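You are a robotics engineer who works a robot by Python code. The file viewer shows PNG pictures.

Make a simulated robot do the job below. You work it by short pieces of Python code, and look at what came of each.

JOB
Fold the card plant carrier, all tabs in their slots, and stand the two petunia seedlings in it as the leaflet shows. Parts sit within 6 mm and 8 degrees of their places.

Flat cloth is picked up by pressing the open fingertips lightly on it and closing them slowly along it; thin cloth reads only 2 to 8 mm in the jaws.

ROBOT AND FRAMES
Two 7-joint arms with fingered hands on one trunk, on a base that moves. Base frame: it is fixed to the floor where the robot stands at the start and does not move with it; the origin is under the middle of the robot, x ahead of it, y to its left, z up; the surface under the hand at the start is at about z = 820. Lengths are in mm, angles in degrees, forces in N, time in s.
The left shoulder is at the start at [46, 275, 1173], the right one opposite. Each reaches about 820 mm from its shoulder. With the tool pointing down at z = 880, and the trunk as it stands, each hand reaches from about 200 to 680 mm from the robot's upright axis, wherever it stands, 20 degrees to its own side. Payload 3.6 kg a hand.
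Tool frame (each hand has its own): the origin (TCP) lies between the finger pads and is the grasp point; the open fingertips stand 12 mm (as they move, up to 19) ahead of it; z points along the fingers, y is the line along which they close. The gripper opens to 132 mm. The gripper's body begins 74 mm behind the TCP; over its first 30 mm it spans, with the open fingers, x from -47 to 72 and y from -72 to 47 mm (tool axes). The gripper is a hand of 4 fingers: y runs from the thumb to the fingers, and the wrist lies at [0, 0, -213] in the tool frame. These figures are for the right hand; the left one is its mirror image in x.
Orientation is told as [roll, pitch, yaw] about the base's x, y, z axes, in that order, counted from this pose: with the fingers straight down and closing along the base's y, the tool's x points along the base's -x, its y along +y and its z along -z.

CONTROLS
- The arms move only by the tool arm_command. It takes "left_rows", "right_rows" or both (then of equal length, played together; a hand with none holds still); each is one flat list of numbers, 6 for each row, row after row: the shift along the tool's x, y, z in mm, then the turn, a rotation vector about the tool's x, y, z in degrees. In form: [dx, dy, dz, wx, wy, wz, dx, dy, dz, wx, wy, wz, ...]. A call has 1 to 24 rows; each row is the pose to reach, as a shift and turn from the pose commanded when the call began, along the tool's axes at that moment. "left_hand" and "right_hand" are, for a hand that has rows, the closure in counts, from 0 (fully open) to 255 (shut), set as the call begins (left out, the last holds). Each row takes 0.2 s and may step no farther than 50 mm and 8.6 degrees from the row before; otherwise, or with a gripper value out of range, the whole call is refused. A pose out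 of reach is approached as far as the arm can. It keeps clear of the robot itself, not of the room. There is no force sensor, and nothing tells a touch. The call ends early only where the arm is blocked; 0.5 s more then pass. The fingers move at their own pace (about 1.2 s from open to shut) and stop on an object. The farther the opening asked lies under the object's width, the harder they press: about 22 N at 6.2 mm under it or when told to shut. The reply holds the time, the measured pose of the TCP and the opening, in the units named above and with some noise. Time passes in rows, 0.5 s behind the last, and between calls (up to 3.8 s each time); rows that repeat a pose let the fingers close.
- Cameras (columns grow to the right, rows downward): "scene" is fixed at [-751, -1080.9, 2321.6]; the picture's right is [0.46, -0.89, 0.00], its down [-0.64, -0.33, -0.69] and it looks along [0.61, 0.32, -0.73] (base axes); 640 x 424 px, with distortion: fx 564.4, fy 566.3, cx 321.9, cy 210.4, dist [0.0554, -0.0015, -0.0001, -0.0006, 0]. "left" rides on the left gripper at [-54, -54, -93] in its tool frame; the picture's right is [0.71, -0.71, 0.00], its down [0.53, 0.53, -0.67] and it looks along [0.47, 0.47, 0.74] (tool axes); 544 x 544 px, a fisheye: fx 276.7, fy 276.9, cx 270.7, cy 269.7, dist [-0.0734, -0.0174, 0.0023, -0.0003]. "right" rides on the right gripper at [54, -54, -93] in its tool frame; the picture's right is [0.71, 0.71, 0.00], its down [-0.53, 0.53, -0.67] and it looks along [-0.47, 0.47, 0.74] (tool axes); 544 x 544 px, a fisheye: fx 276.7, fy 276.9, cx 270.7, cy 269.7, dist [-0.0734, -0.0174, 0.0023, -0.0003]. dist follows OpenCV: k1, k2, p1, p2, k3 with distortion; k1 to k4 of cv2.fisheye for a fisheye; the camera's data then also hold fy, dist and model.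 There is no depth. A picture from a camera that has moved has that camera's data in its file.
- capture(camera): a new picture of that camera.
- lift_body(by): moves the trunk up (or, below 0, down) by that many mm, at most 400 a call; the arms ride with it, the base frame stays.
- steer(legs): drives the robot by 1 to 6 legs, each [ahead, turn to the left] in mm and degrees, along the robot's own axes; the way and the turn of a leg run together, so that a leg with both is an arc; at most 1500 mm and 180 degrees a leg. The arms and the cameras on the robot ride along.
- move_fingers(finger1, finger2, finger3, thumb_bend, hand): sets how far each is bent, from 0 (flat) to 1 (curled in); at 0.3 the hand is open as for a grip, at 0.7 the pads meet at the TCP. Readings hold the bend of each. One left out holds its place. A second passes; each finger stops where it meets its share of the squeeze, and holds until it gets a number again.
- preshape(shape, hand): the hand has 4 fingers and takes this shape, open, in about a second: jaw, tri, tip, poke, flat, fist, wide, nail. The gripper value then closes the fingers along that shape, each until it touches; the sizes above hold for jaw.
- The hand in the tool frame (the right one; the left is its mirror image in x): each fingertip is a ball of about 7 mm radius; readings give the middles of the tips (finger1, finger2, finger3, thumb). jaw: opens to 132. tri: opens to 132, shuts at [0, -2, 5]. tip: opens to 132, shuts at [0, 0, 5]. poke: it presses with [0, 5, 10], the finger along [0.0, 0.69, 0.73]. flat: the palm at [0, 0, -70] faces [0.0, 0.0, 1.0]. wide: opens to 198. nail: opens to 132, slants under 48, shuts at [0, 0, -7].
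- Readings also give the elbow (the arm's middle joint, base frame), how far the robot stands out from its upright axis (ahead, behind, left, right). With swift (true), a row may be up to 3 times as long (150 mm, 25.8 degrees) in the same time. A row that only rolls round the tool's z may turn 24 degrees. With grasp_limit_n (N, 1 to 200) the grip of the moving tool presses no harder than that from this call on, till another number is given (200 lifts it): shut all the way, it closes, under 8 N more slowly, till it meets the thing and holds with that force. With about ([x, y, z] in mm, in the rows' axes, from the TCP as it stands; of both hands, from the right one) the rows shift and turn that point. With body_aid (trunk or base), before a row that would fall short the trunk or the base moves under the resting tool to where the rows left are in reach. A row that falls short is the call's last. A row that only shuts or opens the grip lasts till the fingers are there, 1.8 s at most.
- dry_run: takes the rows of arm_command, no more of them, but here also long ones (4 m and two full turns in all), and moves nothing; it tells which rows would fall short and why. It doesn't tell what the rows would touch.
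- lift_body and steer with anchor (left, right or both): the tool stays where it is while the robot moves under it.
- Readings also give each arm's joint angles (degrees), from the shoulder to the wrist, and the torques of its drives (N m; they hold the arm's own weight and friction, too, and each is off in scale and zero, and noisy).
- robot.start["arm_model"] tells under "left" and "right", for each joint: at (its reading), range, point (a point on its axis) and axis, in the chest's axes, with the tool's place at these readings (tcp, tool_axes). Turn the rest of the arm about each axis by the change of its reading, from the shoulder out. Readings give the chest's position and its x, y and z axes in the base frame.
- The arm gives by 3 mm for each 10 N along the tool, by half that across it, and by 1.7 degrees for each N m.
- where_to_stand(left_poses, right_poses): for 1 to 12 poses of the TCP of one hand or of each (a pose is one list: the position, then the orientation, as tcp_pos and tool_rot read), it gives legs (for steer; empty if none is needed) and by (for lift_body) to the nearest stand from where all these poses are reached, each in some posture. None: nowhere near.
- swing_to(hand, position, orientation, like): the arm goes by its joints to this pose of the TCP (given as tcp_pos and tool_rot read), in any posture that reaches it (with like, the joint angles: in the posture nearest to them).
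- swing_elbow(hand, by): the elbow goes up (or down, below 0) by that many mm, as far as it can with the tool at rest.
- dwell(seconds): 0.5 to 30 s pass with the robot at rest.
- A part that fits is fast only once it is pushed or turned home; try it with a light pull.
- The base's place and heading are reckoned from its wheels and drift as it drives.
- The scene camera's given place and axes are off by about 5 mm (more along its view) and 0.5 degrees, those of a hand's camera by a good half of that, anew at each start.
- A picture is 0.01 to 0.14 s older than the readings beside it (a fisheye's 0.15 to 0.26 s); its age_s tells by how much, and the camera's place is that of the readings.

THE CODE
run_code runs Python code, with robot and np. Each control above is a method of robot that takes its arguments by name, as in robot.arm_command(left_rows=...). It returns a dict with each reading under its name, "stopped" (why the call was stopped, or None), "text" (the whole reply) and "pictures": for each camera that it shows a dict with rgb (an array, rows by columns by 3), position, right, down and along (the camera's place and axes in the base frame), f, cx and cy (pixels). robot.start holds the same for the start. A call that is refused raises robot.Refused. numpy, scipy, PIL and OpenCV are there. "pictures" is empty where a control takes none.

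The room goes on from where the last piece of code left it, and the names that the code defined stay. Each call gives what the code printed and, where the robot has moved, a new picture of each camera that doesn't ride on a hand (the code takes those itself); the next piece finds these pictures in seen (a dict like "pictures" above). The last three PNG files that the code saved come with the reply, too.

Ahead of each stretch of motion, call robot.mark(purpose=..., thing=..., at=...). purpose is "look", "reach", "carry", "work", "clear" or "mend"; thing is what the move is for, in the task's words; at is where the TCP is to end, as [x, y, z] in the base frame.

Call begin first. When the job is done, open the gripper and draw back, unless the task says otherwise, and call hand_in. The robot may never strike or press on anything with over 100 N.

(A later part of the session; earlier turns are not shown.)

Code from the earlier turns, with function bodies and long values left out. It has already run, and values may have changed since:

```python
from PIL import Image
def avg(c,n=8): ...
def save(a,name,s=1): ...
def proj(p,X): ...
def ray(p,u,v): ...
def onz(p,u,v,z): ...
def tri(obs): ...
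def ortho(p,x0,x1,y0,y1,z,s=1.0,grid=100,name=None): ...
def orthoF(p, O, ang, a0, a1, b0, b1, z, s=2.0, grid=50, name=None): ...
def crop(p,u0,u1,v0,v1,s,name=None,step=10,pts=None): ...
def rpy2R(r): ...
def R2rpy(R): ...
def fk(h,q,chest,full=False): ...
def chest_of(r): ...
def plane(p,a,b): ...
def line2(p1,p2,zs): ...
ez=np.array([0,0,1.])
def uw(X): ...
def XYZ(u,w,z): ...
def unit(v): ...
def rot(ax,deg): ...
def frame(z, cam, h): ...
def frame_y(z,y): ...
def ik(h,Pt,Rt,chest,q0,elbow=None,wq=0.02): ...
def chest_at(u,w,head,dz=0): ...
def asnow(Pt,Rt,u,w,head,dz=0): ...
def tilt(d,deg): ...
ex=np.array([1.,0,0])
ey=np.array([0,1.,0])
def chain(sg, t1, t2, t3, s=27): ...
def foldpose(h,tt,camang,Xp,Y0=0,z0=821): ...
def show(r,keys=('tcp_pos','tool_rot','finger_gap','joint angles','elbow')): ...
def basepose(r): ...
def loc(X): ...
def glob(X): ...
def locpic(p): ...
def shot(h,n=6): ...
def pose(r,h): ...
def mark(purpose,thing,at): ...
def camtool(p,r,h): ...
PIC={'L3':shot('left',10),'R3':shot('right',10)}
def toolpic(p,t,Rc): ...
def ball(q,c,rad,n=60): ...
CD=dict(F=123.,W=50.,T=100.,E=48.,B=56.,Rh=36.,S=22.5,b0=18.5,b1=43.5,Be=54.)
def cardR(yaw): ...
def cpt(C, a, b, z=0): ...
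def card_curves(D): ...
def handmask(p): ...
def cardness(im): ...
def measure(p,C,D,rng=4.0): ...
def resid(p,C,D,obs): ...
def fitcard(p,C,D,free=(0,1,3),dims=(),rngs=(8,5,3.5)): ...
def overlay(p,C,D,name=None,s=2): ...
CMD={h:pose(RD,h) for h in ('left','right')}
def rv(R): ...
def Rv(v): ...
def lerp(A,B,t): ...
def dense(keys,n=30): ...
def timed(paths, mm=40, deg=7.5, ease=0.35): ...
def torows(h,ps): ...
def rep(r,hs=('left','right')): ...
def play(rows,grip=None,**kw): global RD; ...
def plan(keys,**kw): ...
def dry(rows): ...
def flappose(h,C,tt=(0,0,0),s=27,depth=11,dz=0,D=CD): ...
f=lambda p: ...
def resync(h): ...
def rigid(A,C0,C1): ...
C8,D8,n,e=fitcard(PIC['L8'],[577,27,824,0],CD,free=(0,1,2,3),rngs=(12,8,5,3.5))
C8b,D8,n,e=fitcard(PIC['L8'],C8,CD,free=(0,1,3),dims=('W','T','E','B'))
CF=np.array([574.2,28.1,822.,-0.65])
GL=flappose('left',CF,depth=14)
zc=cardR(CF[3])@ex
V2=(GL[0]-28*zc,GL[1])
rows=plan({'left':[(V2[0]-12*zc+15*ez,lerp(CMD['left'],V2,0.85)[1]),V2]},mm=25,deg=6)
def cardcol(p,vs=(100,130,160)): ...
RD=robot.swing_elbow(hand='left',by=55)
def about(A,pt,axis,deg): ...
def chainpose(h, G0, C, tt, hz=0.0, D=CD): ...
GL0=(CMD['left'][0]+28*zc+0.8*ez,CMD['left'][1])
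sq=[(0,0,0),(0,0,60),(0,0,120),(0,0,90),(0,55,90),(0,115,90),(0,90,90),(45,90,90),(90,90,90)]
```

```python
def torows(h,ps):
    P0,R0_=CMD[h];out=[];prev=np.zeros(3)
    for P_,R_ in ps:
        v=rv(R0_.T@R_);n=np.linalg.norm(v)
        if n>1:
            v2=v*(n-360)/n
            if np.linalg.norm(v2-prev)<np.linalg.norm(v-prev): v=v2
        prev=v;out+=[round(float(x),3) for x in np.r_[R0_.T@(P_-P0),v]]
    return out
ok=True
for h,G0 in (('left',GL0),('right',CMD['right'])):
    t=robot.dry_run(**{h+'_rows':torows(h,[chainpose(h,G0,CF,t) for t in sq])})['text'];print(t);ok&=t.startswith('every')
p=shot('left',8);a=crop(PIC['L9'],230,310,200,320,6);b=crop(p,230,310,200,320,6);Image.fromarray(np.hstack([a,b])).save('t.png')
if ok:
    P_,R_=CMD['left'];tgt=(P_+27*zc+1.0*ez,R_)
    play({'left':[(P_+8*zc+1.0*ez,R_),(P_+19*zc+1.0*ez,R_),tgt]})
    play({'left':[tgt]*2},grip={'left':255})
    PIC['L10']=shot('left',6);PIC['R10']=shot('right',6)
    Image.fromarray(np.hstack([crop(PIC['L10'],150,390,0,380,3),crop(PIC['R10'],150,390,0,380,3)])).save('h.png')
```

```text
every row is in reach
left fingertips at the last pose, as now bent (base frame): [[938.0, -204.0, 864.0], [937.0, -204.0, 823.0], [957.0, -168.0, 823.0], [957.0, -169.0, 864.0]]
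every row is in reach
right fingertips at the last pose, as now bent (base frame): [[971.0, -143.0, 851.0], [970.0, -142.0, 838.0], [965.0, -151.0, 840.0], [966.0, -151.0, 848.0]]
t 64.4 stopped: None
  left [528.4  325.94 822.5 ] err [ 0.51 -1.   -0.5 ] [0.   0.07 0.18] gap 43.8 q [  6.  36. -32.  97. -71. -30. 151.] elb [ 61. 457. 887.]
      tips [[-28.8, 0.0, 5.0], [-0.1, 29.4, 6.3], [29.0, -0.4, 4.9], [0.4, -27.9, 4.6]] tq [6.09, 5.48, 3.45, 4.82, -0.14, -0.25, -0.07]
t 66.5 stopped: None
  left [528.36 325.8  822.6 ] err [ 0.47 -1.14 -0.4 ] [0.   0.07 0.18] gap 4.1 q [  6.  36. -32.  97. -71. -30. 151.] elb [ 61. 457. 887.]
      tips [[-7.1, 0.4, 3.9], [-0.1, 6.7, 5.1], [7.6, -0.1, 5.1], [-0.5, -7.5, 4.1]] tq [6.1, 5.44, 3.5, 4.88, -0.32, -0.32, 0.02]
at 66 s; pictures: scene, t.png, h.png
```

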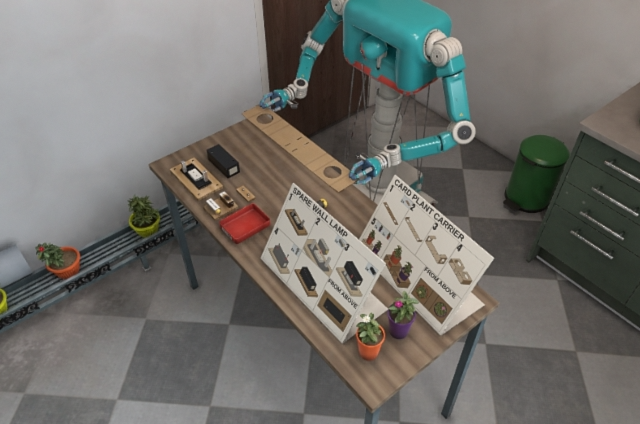

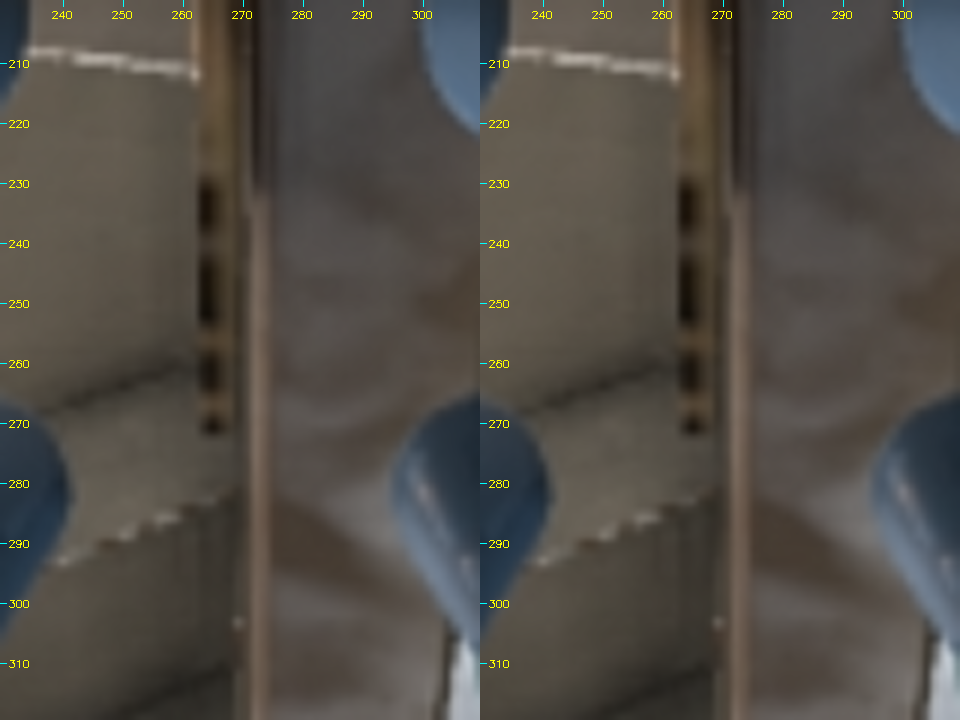

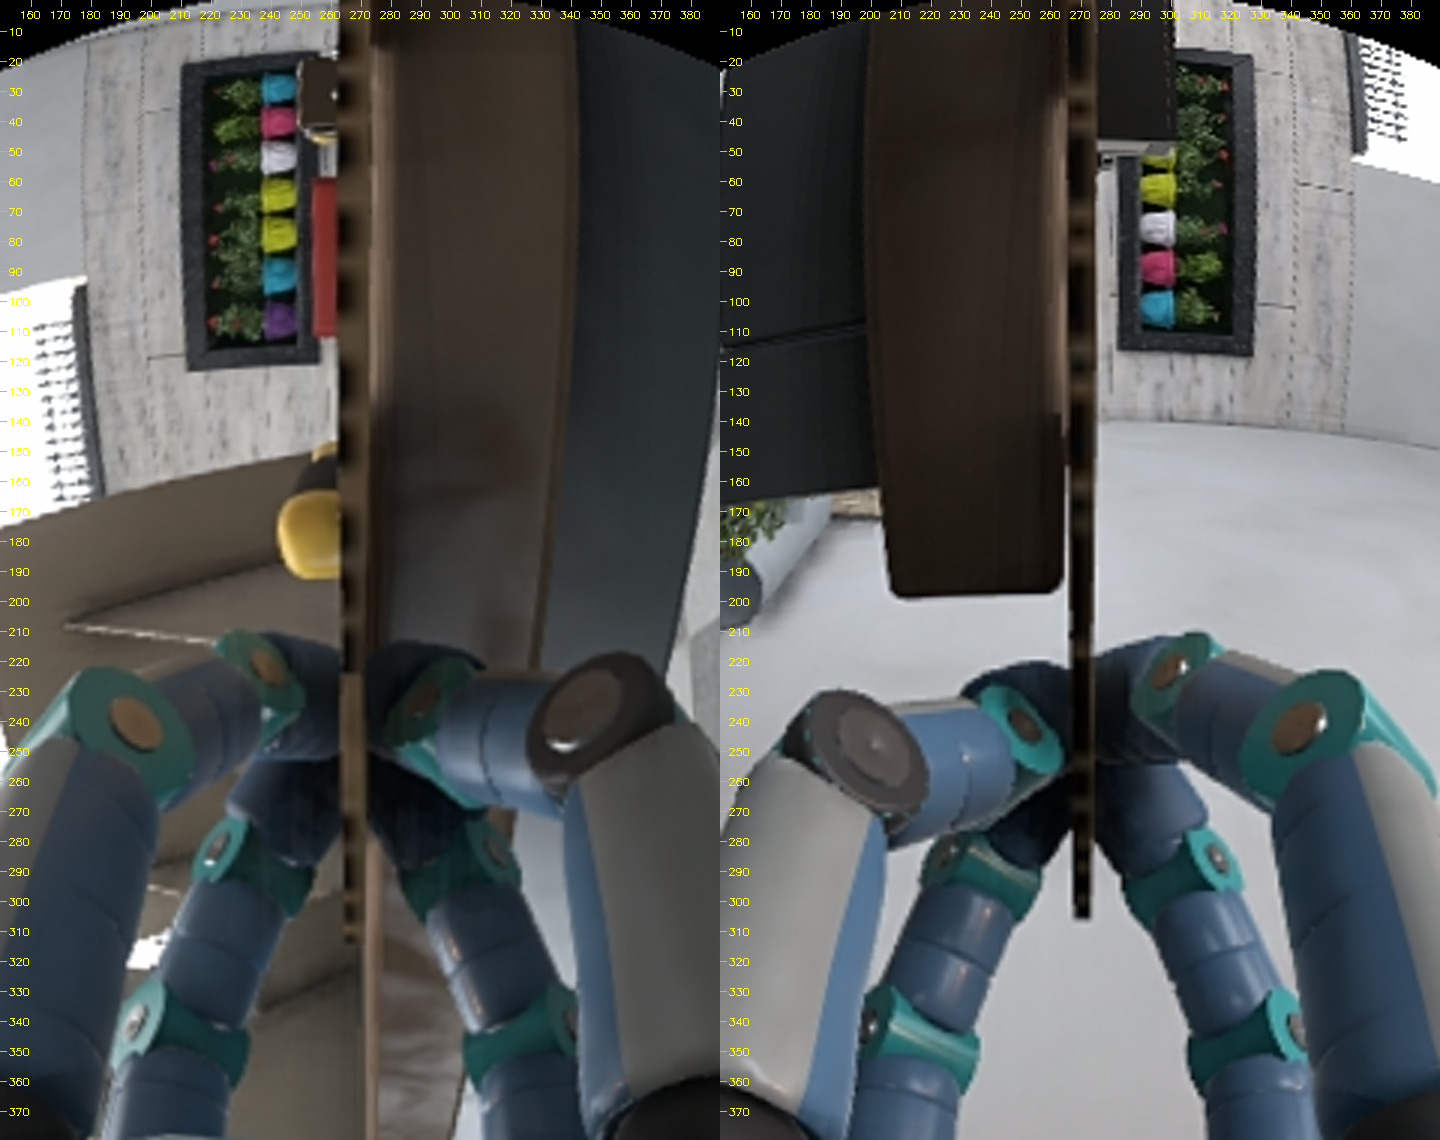

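```python
G0={h:CMD[h] for h in CMD};M0={h:pose(RD,h) for h in CMD}
axX=rot(ez,0.15)@ex;axY=np.cross(ez,axX)
SS={'left':26.3,'right':26.3};HZ={'left':0.3,'right':1.3}
def cpose(h,tt,off=(0,0,0)):
    sg=1 if h=='left' else -1;A=G0[h];c3=G0[h][0]-sg*SS[h]*axY+HZ[h]*ez
    for d,t in zip((0,CD['T'],CD['T']+CD['W']),tt[::-1]): A=about(A,c3-sg*d*axY,sg*axX,t)
    return A[0]+np.array(off,float),A[1]
TT={h:np.zeros(3) for h in CMD};OFF={h:np.zeros(3) for h in CMD}
def fold(tg,offs=None,deg=7.0,mm=20,n=40,**kw):
    # tg: hand -> list of crease angle triples (wall, top, flap)
    paths={}
    for h,ks in tg.items():
        ks=[TT[h]]+[np.array(k,float) for k in ks];o1=np.array(offs[h],float) if offs and h in offs else OFF[h]
        tts=[ks[i]+(ks[i+1]-ks[i])*t for i in range(len(ks)-1) for t in np.linspace(0,1,n,endpoint=False)]+[ks[-1]]
        paths[h]=[cpose(h,t,OFF[h]+(o1-OFF[h])*i/(len(tts)-1)) for i,t in enumerate(tts)]
        TT[h]=ks[-1];OFF[h]=o1
    return play(timed(paths,mm=mm,deg=deg),**kw)
def both(name='h.png',n=5,s=1.5):
    l=shot('left',n);r_=shot('right',n);save(np.hstack([l['rgb'],r_['rgb']]),name,s);return l,r_
mark('work','card plant carrier, end flaps',cpose('right',(0,0,90))[0])
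fold({'left':[(0,0,60)],'right':[(0,0,60)]})
PIC['L11'],PIC['R11']=both()
```

```text
t 69.2 stopped: None
  left [528.33 313.46 846.3 ] err [ 0.41 -0.6   0.37] [ 0.2  -0.02  0.13] gap 4.1 q [ 15.  46. -46. 103. -60. -44.  91.] elb [ 99. 489. 926.]
      tips [[-7.1, 0.4, 3.9], [-0.1, 6.7, 5.1], [7.6, -0.1, 5.1], [-0.5, -7.5, 4.1]] tq [6.88, 6.27, 3.12, 4.68, -0.32, 0.28, -0.07]
  right [ 523.7  -255.66  843.8 ] err [ 0.93  0.62 -2.63] [ 0.11 -0.26  0.24] gap 2.5 q [ 13.  44. -49. 108. -57. -53.  85.] elb [ 133. -481.  923.]
      tips [[9.8, 0.3, 4.2], [0.7, 8.5, 4.6], [-5.9, -0.3, 5.1], [0.5, -4.9, 4.5]] tq [6.89, 2.43, 2.2, 4.51, -0.4, 0.48, -0.01]
at 69 s; pictures: scene, h.png
```

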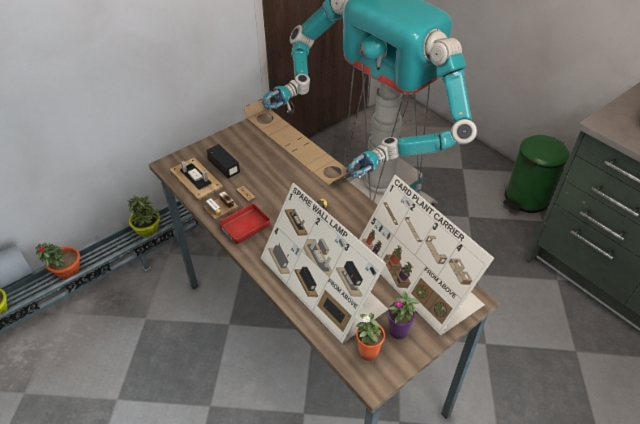

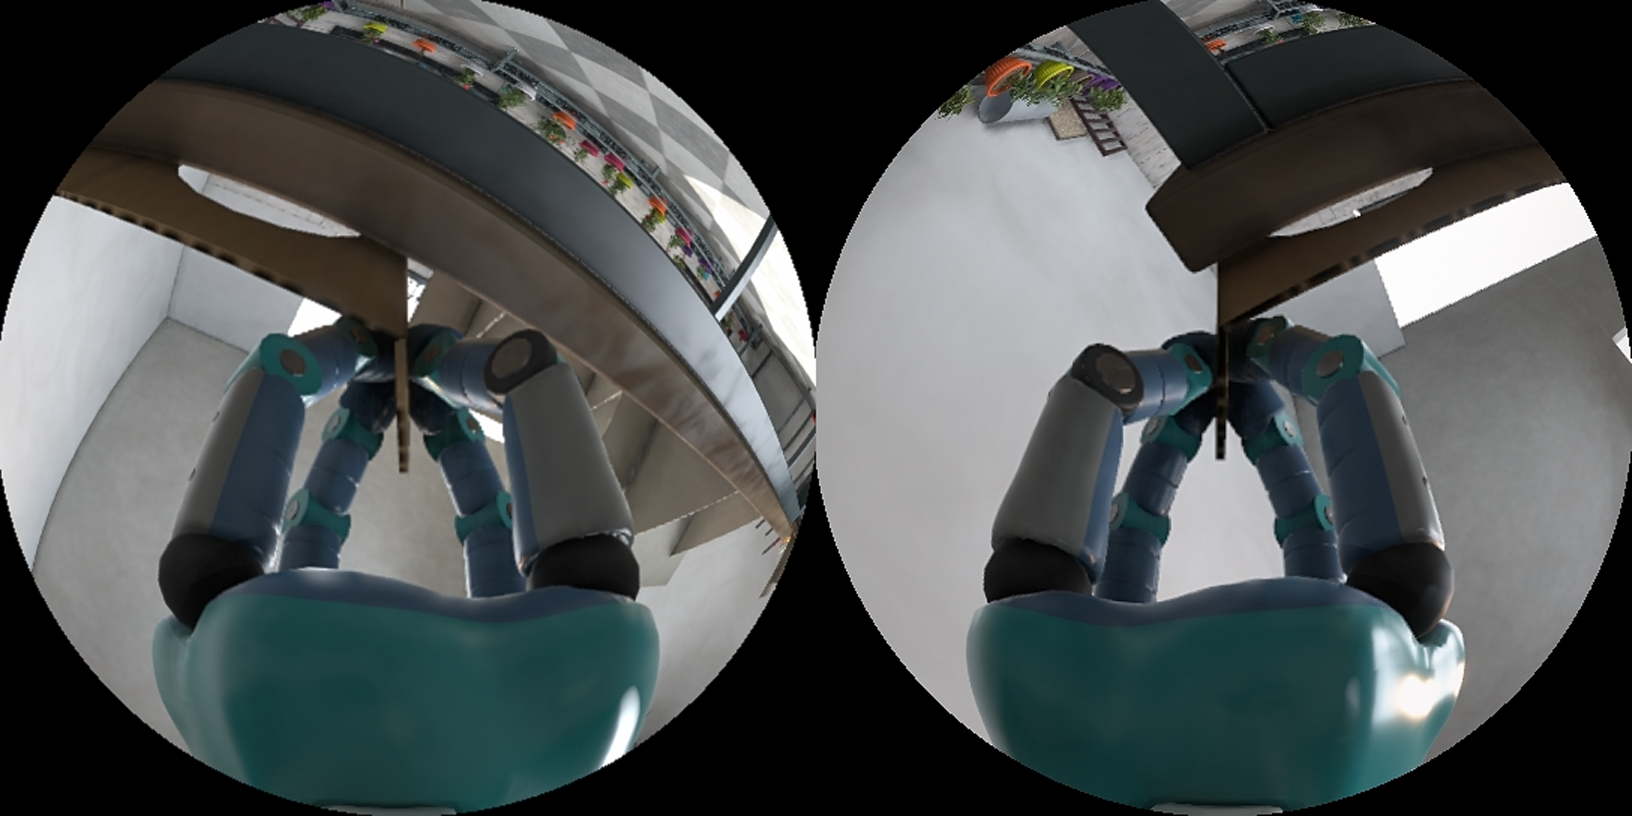

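```python
fold({'left':[(0,0,112)],'right':[(0,0,112)]})
PIC['L12'],PIC['R12']=both()
def strip(keys,name='t.png',box=(245,295,160,325),s=5):
    Image.fromarray(np.hstack([crop(dict(rgb=255*(PIC[k]['rgb']/255)**0.6),*box,s) for k in keys])).save(name)
strip(['L10','L11','L12','R10','R11','R12'])
```

```text
t 71.8 stopped: None
  left [527.17 292.36 849.3 ] err [-0.81  1.29  1.5 ] [-0.59 -0.11  0.32] gap 3.6 q [ 23.  48. -58. 104. -56. -55.  42.] elb [136. 493. 949.]
      tips [[-5.9, -0.2, 5.0], [-0.1, 6.7, 5.1], [7.6, -0.1, 5.1], [-0.4, -7.0, 4.8]] tq [6.75, 5.41, 2.92, 3.8, -0.18, 0.59, -0.46]
  right [ 522.11 -233.42  848.5 ] err [-0.6  -0.07 -0.67] [ 0.4  -0.63 -0.34] gap 1.9 q [ 23.  45. -61. 109. -54. -66.  35.] elb [ 175. -474.  932.]
      tips [[8.1, 0.8, 6.0], [0.7, 8.5, 4.6], [-5.9, -0.3, 5.1], [0.4, -5.9, 4.8]] tq [7.92, 2.95, 2.27, 3.59, -0.18, 0.83, -0.42]
at 72 s; pictures: scene, h.png, t.png
```

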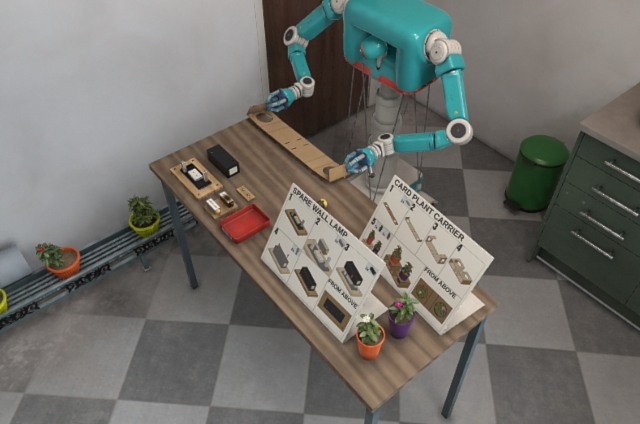

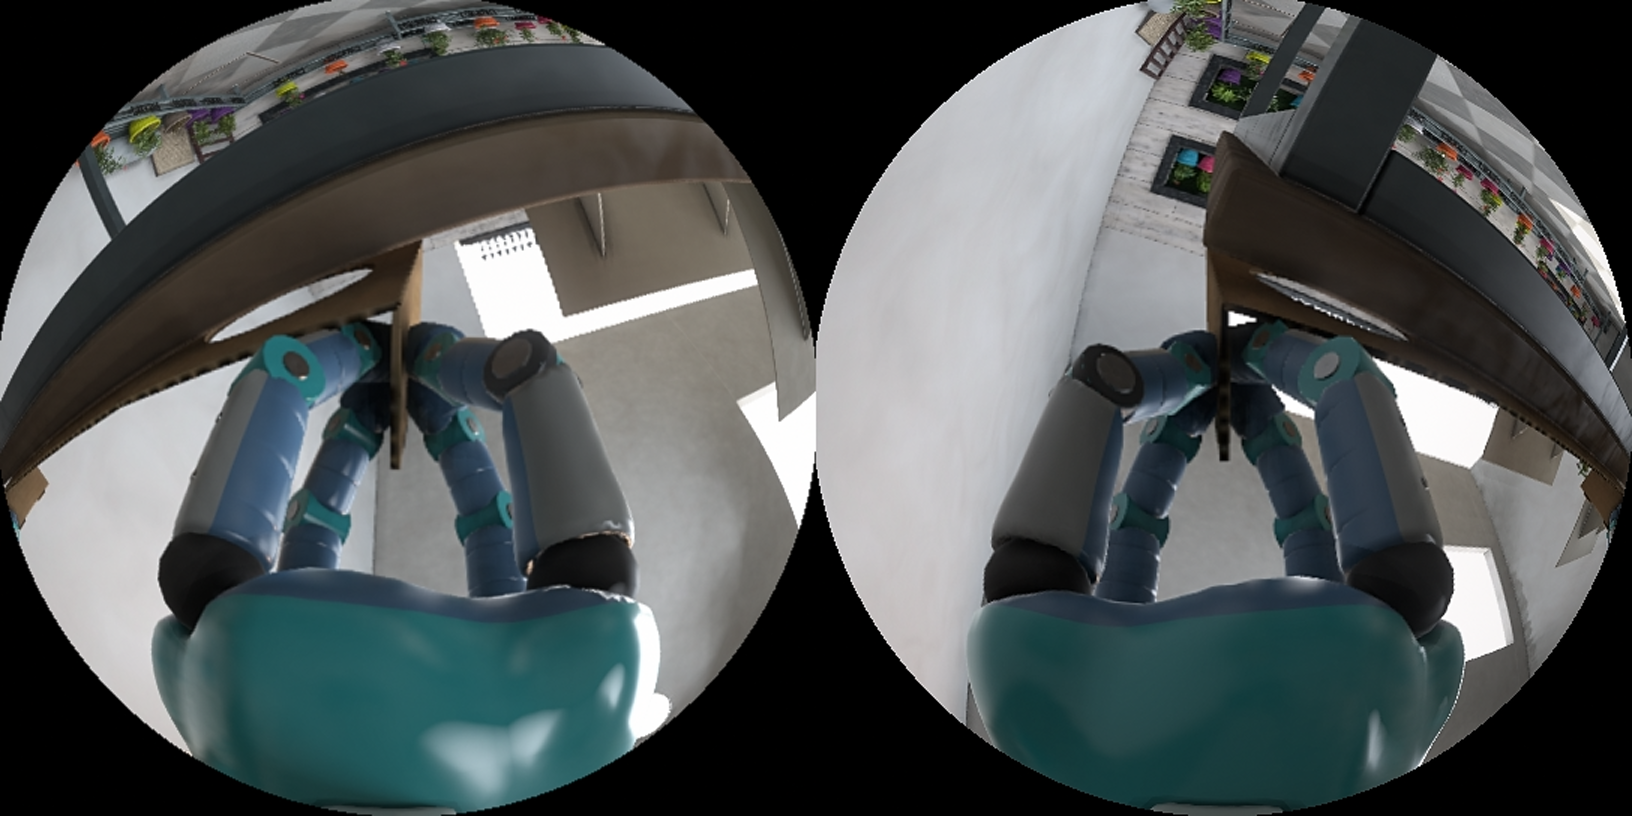

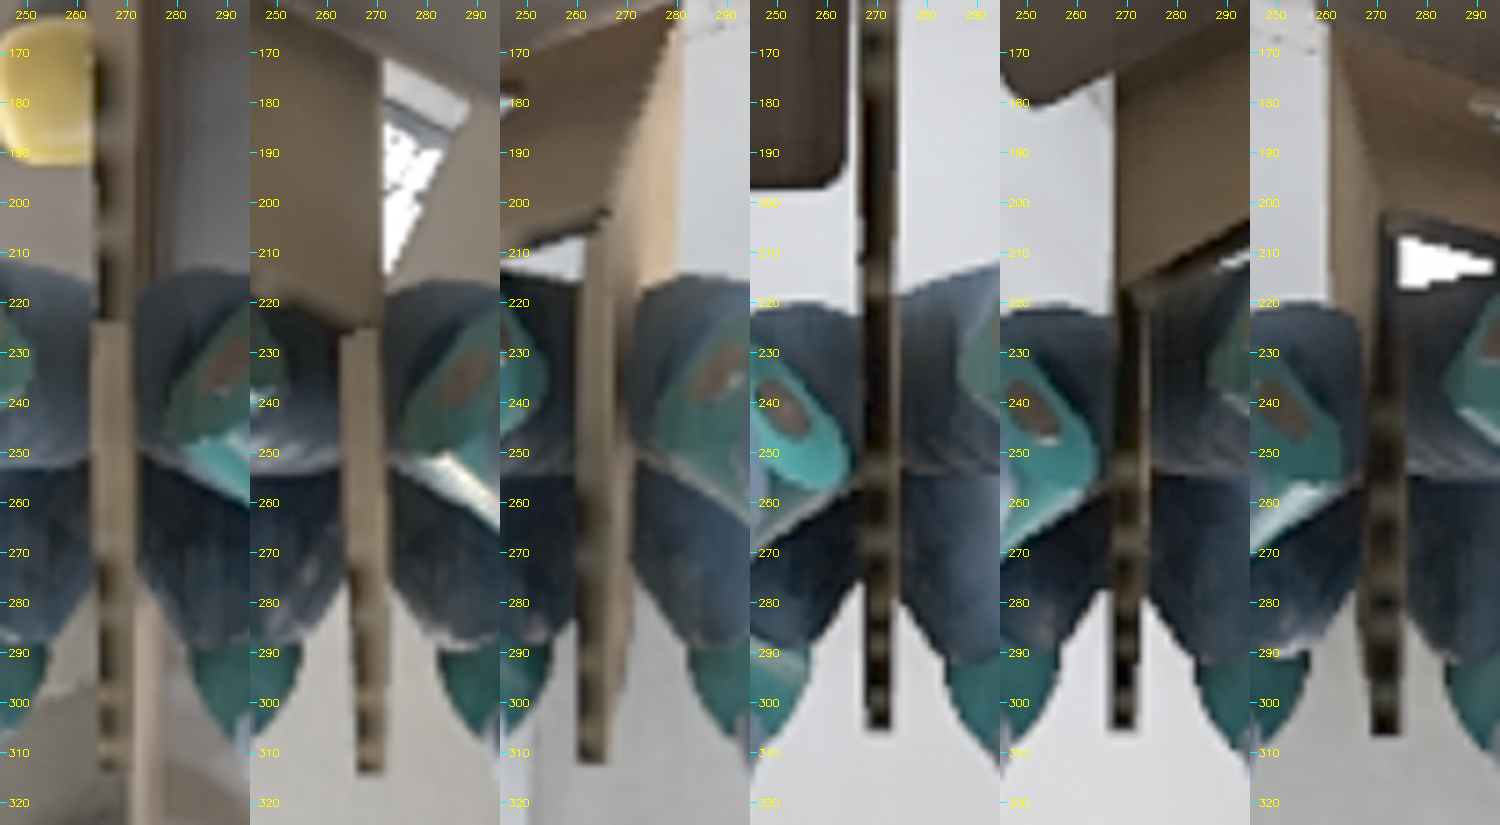

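```python
fold({'left':[(0,0,88)],'right':[(0,0,88)]})
PIC['L13'],PIC['R13']=both()
strip(['L11','L12','L13','R11','R12','R13'])
```

```text
t 73.5 stopped: None
  left [527.85 301.55 849.5 ] err [-0.1  -0.31 -0.07] [ 0.1  -0.22 -0.48] gap 3.5 q [ 20.  48. -53. 104. -58. -50.  64.] elb [120. 497. 944.]
      tips [[-7.3, 0.5, 6.1], [-0.1, 6.7, 5.1], [7.6, -0.1, 5.1], [-0.4, -7.0, 4.8]] tq [7.26, 6.19, 4.1, 4.1, -0.41, -0.19, -0.04]
  right [ 524.18 -243.53  848.9 ] err [ 1.44  0.69 -1.64] [-0.2  -0.34  0.54] gap 2.0 q [ 19.  46. -56. 109. -54. -60.  57.] elb [ 161. -478.  931.]
      tips [[8.8, -0.4, 3.6], [0.7, 8.5, 4.6], [-5.9, -0.3, 5.1], [0.4, -5.9, 4.8]] tq [8.97, 3.14, 3.21, 4.08, -0.55, -0.17, 0.0]
at 74 s; pictures: scene, h.png, t.png
```

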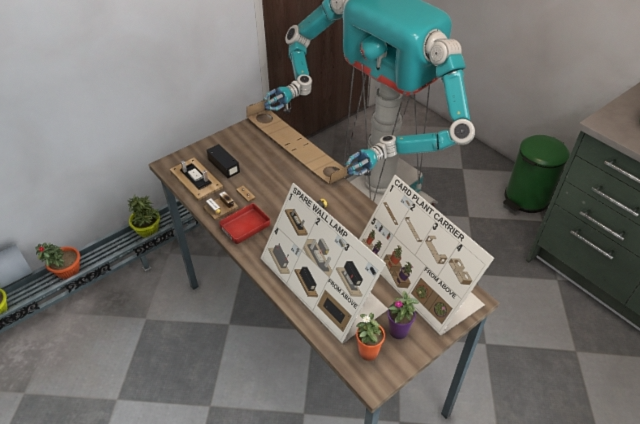

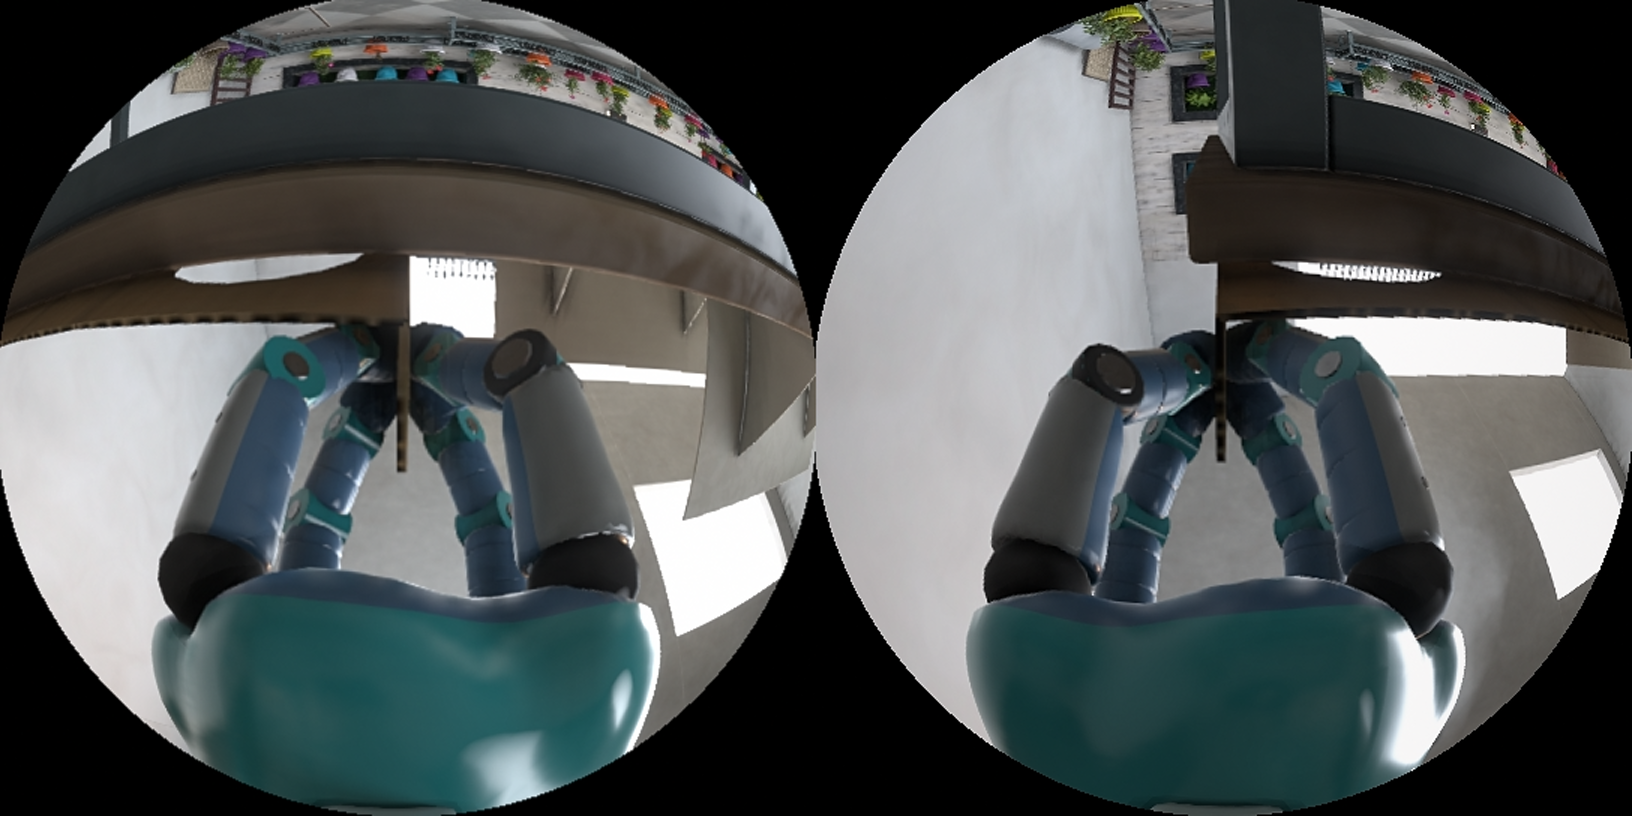

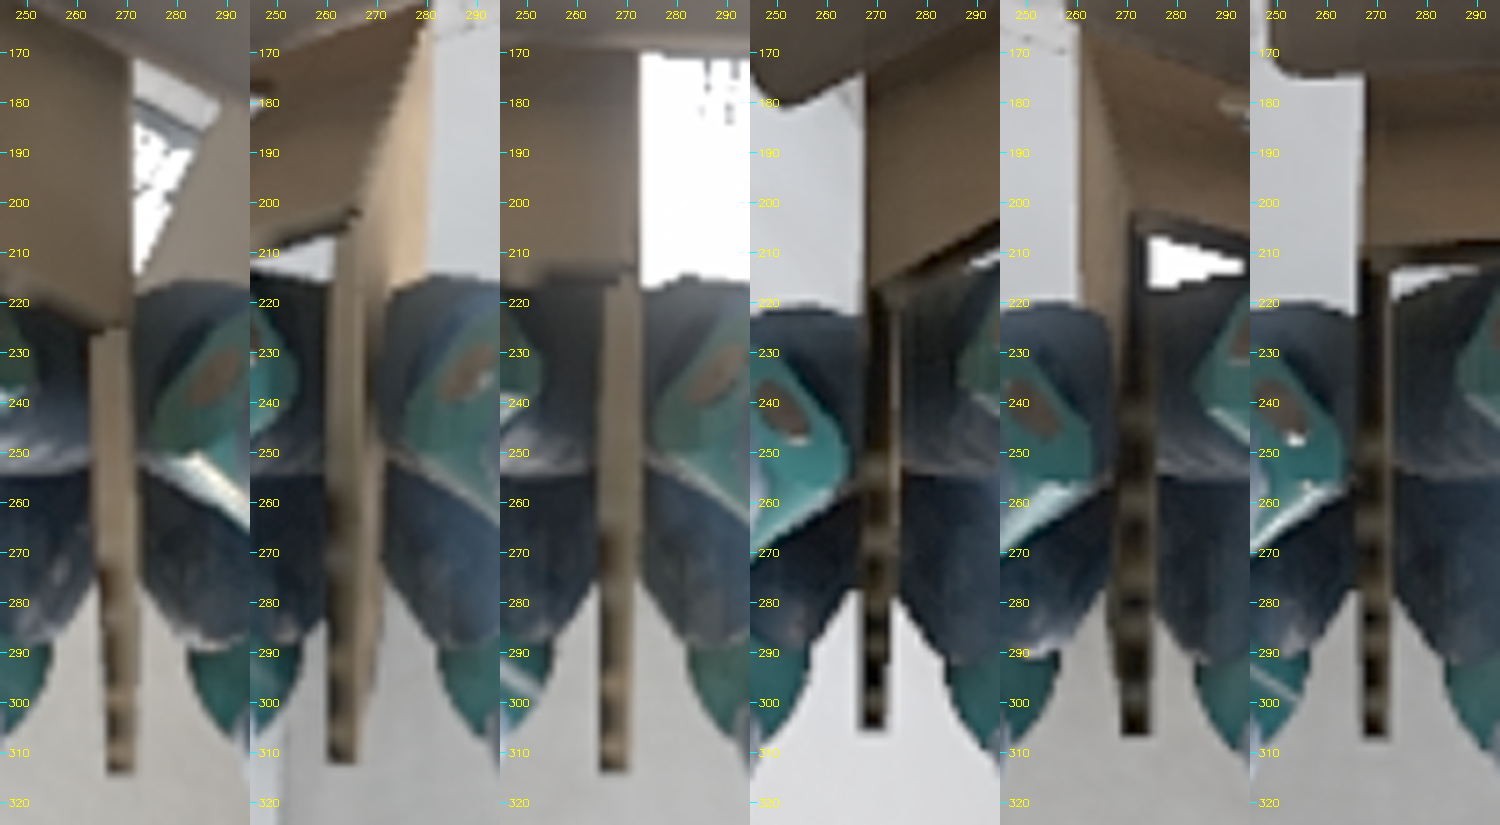

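```python
CN={'right':(np.array([53.7,-53.7,-93.]),np.array([[0.7071,-0.527,-0.4715],[0.7071,0.527,0.4715],[0,-0.667,0.745]])),
    'left':(np.array([-53.7,-53.7,-93.]),np.array([[0.7071,0.527,0.4715],[-0.7071,0.527,0.4715],[0,-0.667,0.745]]))}
q=toolpic(PIC['R10'],CN['right'][0]+np.array([1,1,0])*0.9,CN['right'][1])
def onplane(p,u,v,n,d=0):
    D=ray(p,u,v);n=np.array(n,float);return p['position']+D*(d-n@p['position'])/(n@D)
for n,uv in [('F2 DIP',(307,291)),('F2 PIP',(322,342)),('F2 tip',(287,268))]: print(n,onplane(q,*uv,[1,0,0]))
for n,uv in [('F3 DIP',(238,291)),('F3 PIP',(219,345)),('F3 tip',(256,268))]: print(n,onplane(q,*uv,[0,1,0]))
for n,uv in [('F1 DIP axle',(302,223)),('F1 PIP axle',(344,242))]: print(n,onplane(q,*uv,[0,1,0],-7.5))
for n,uv in [('T DIP axle',(250,241)),('T PIP axle',(198,248))]: print(n,onplane(q,*uv,[1,0,0],7.5))
crop(PIC['R10'],150,390,200,400,5,'t.png');
```

```text
F2 DIP [ 0.   26.22 -2.62]
F2 PIP [ -0.    33.06 -28.72]
F2 tip [-0.   12.48  2.89]
F3 DIP [-18.98   0.    -7.5 ]
F3 PIP [-28.44   0.   -32.35]
F3 tip [-7.42  0.   -1.16]
F1 DIP axle [25.24 -7.5  -8.81]
F1 PIP axle [ 38.04  -7.5  -32.62]
T DIP axle [  7.5  -16.38 -11.33]
T PIP axle [  7.5  -34.8  -32.37]
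at 74 s; pictures: t.png
```

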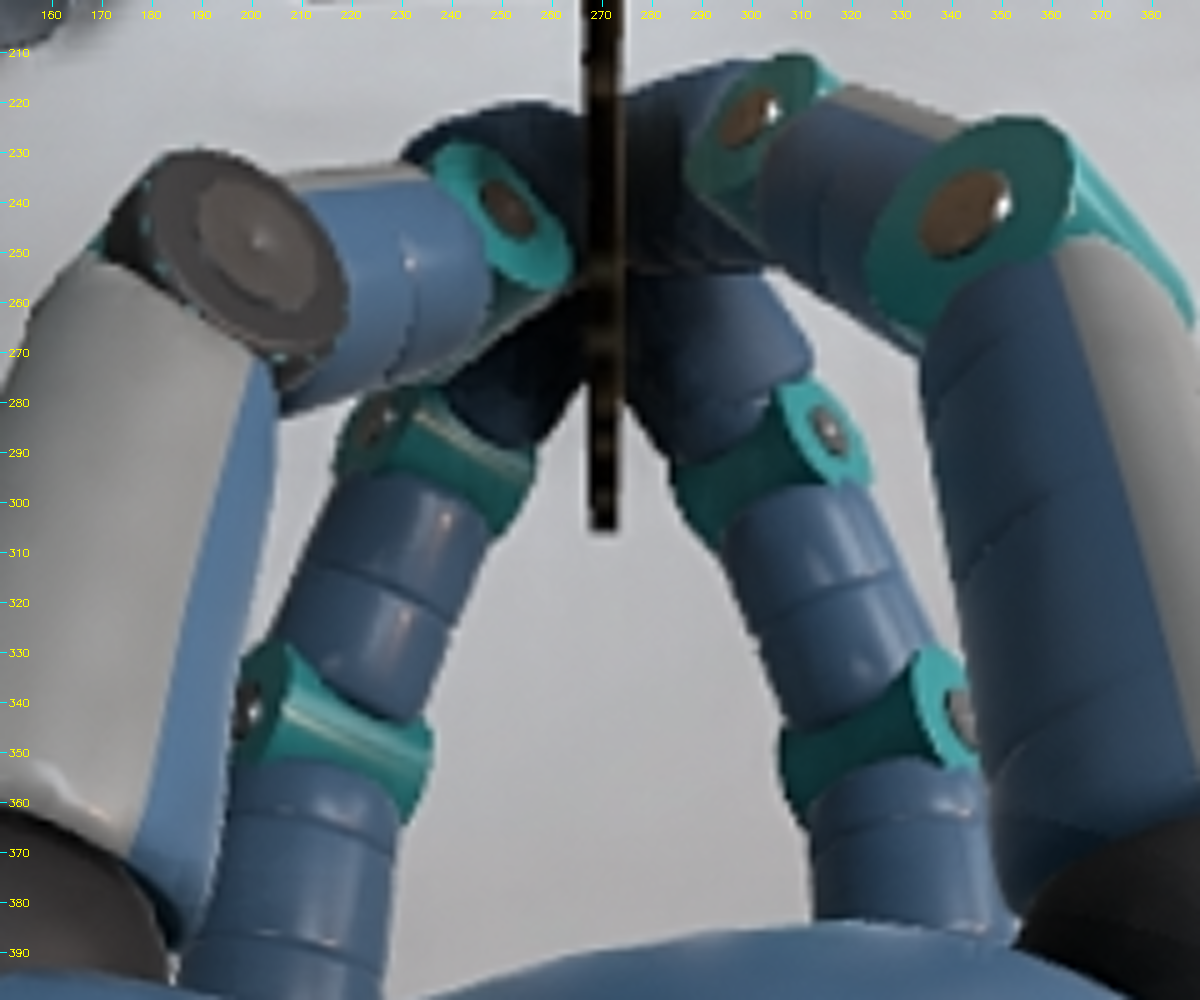

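```python
mark('mend','card plant carrier, end flaps',CMD['left'][0]+[-11,0,0])
rows={}
for h,bk in (('left',11),('right',7)):
    P_,R_=CMD[h];R1=cpose(h,(0,0,90))[1];P1=cpose(h,(0,0,90))[0]
    if h=='right': R1=rot(ez,-2.2)@R1
    rows[h]=[(P_+(P1-P_)*t+np.array([-bk*t,0,z]),lerp((P_,R_),(P_,R1),t)[1]) for t,z in ((0,0),(0,2),(0.1,4),(0.5,4),(0.85,2),(1,0),(1,-0.5))]
play(rows,grip={'left':218,'right':218})
PIC['L14'],PIC['R14']=both()
strip(['L11','L13','L14','R11','R13','R14'])
```

```text
t 76.2 stopped: None
  left [516.86 300.93 848.3 ] err [-0.09 -0.01 -0.8 ] [ 0.01  0.12 -0.23] gap 20.3 q [ 18.  49. -53. 106. -57. -51.  62.] elb [111. 499. 941.]
      tips [[-16.0, 0.0, 5.0], [0.4, 16.3, 5.3], [15.9, 0.1, 4.9], [0.4, -16.2, 5.2]] tq [6.75, 7.07, 4.15, 4.06, -0.51, -0.06, -0.03]
  right [ 517.58 -242.61  849.2 ] err [ 1.85  0.69 -0.9 ] [ 0.08 -0.46  0.23] gap 19.8 q [ 18.  44. -56. 110. -55. -64.  54.] elb [ 154. -473.  928.]
      tips [[16.8, -0.1, 5.3], [0.7, 15.6, 6.4], [-16.1, -0.1, 4.7], [0.4, -16.6, 4.8]] tq [7.77, 2.31, 3.02, 4.42, -0.52, 0.03, -0.03]
at 76 s; pictures: scene, h.png, t.png
```

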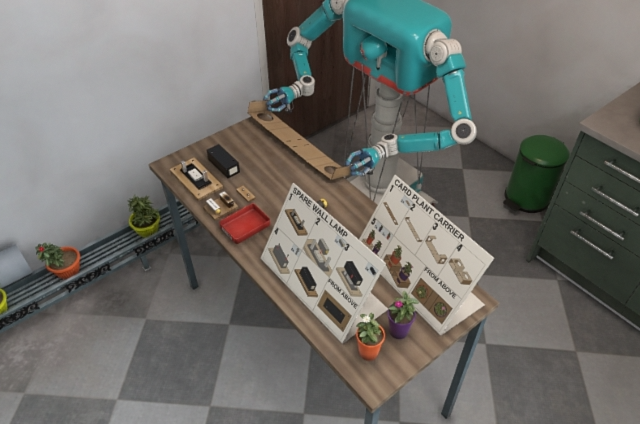

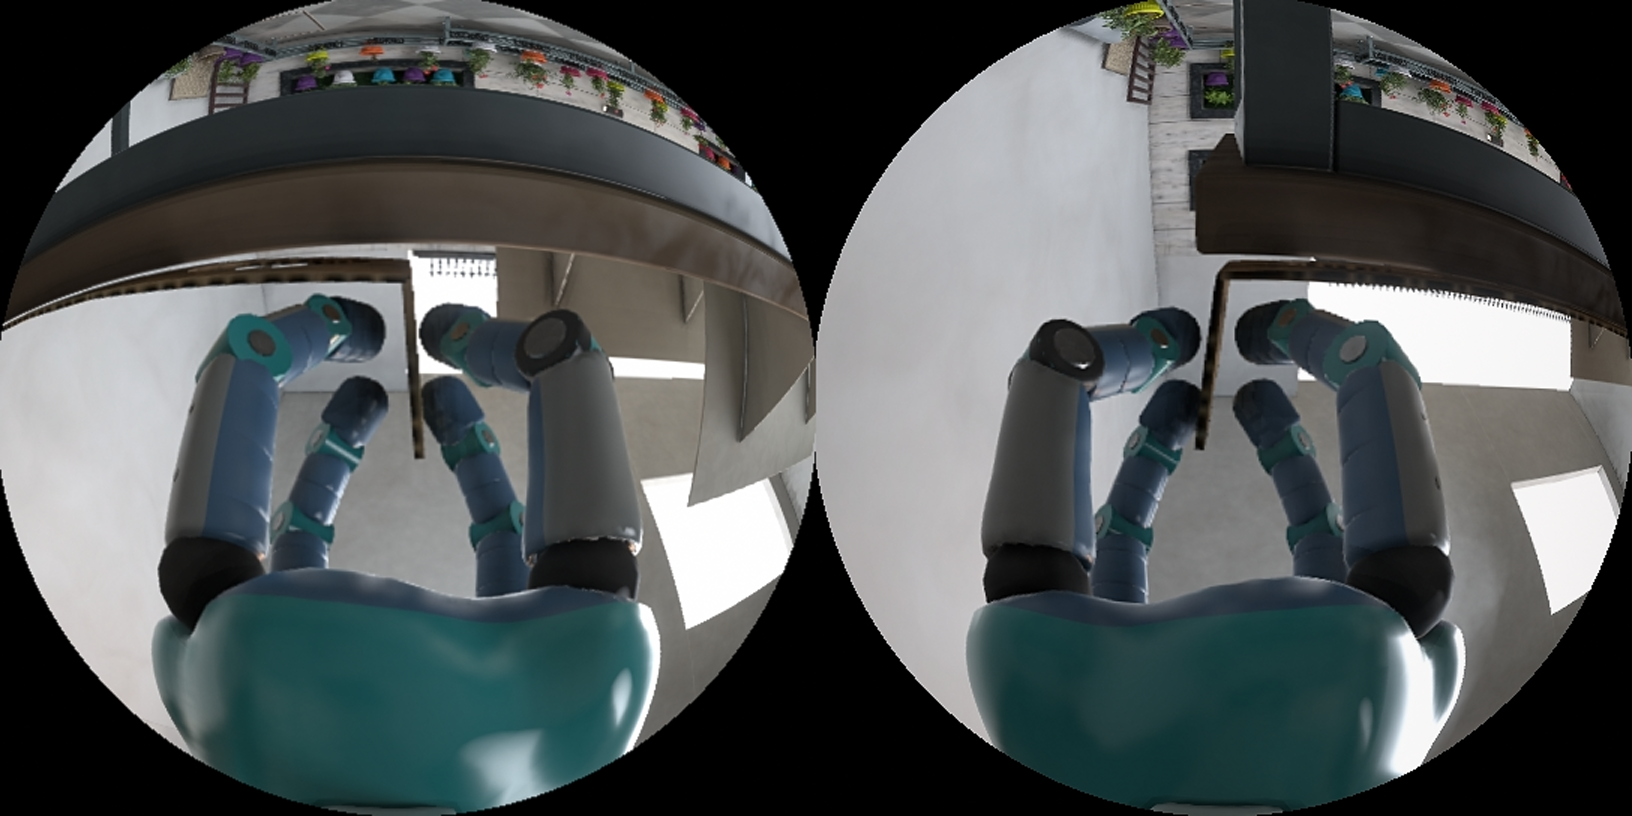

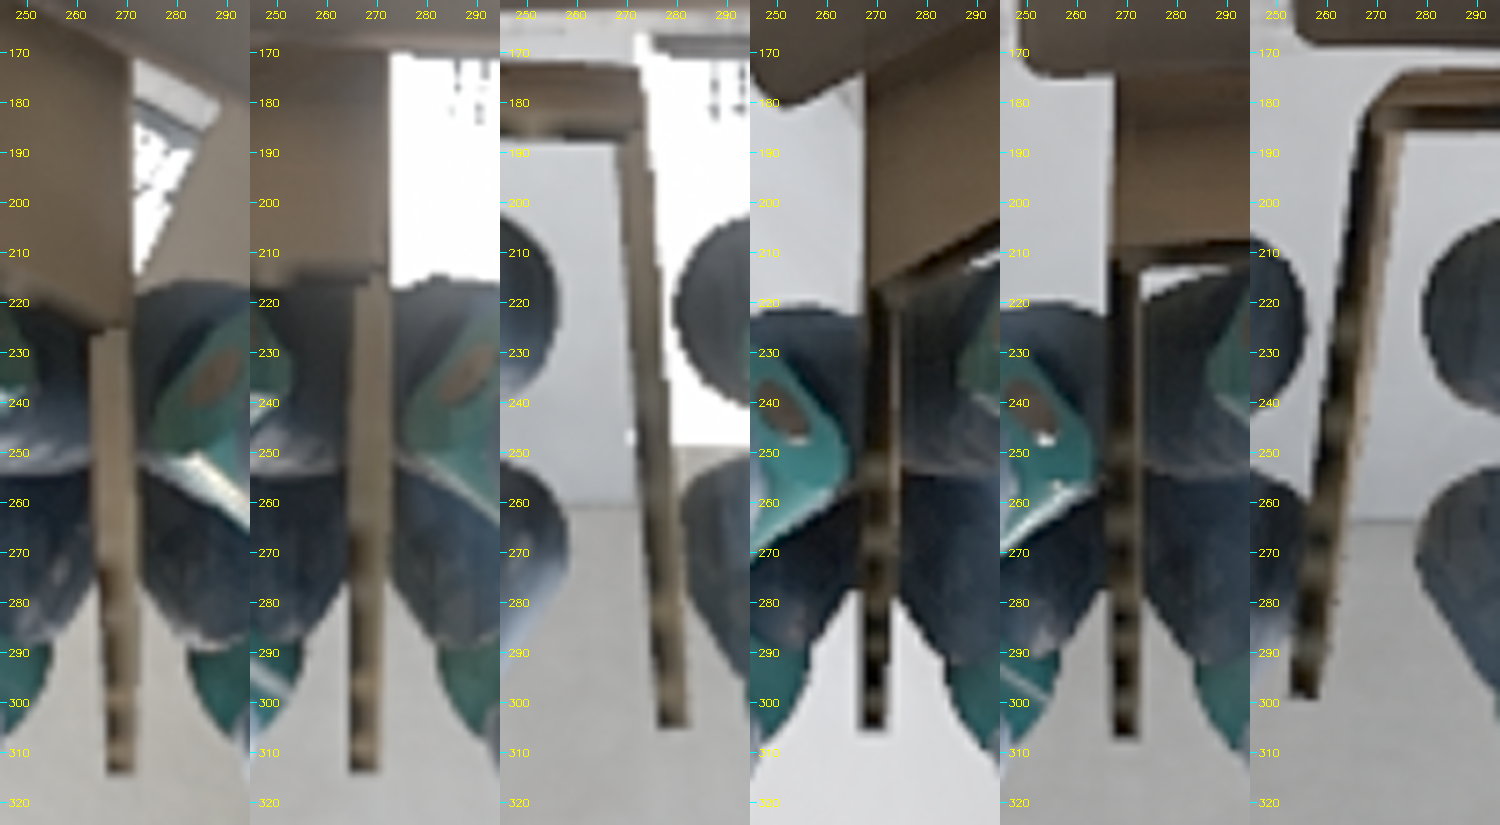

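```python
PIC['L15'],PIC['R15']=both()
strip(['L13','L14','L15','R13','R14','R15'])
S2=avg('scene',10);crop(S2,225,385,70,200,8,'s.png');
```

```text
at 76 s; pictures: h.png, t.png, s.png
```

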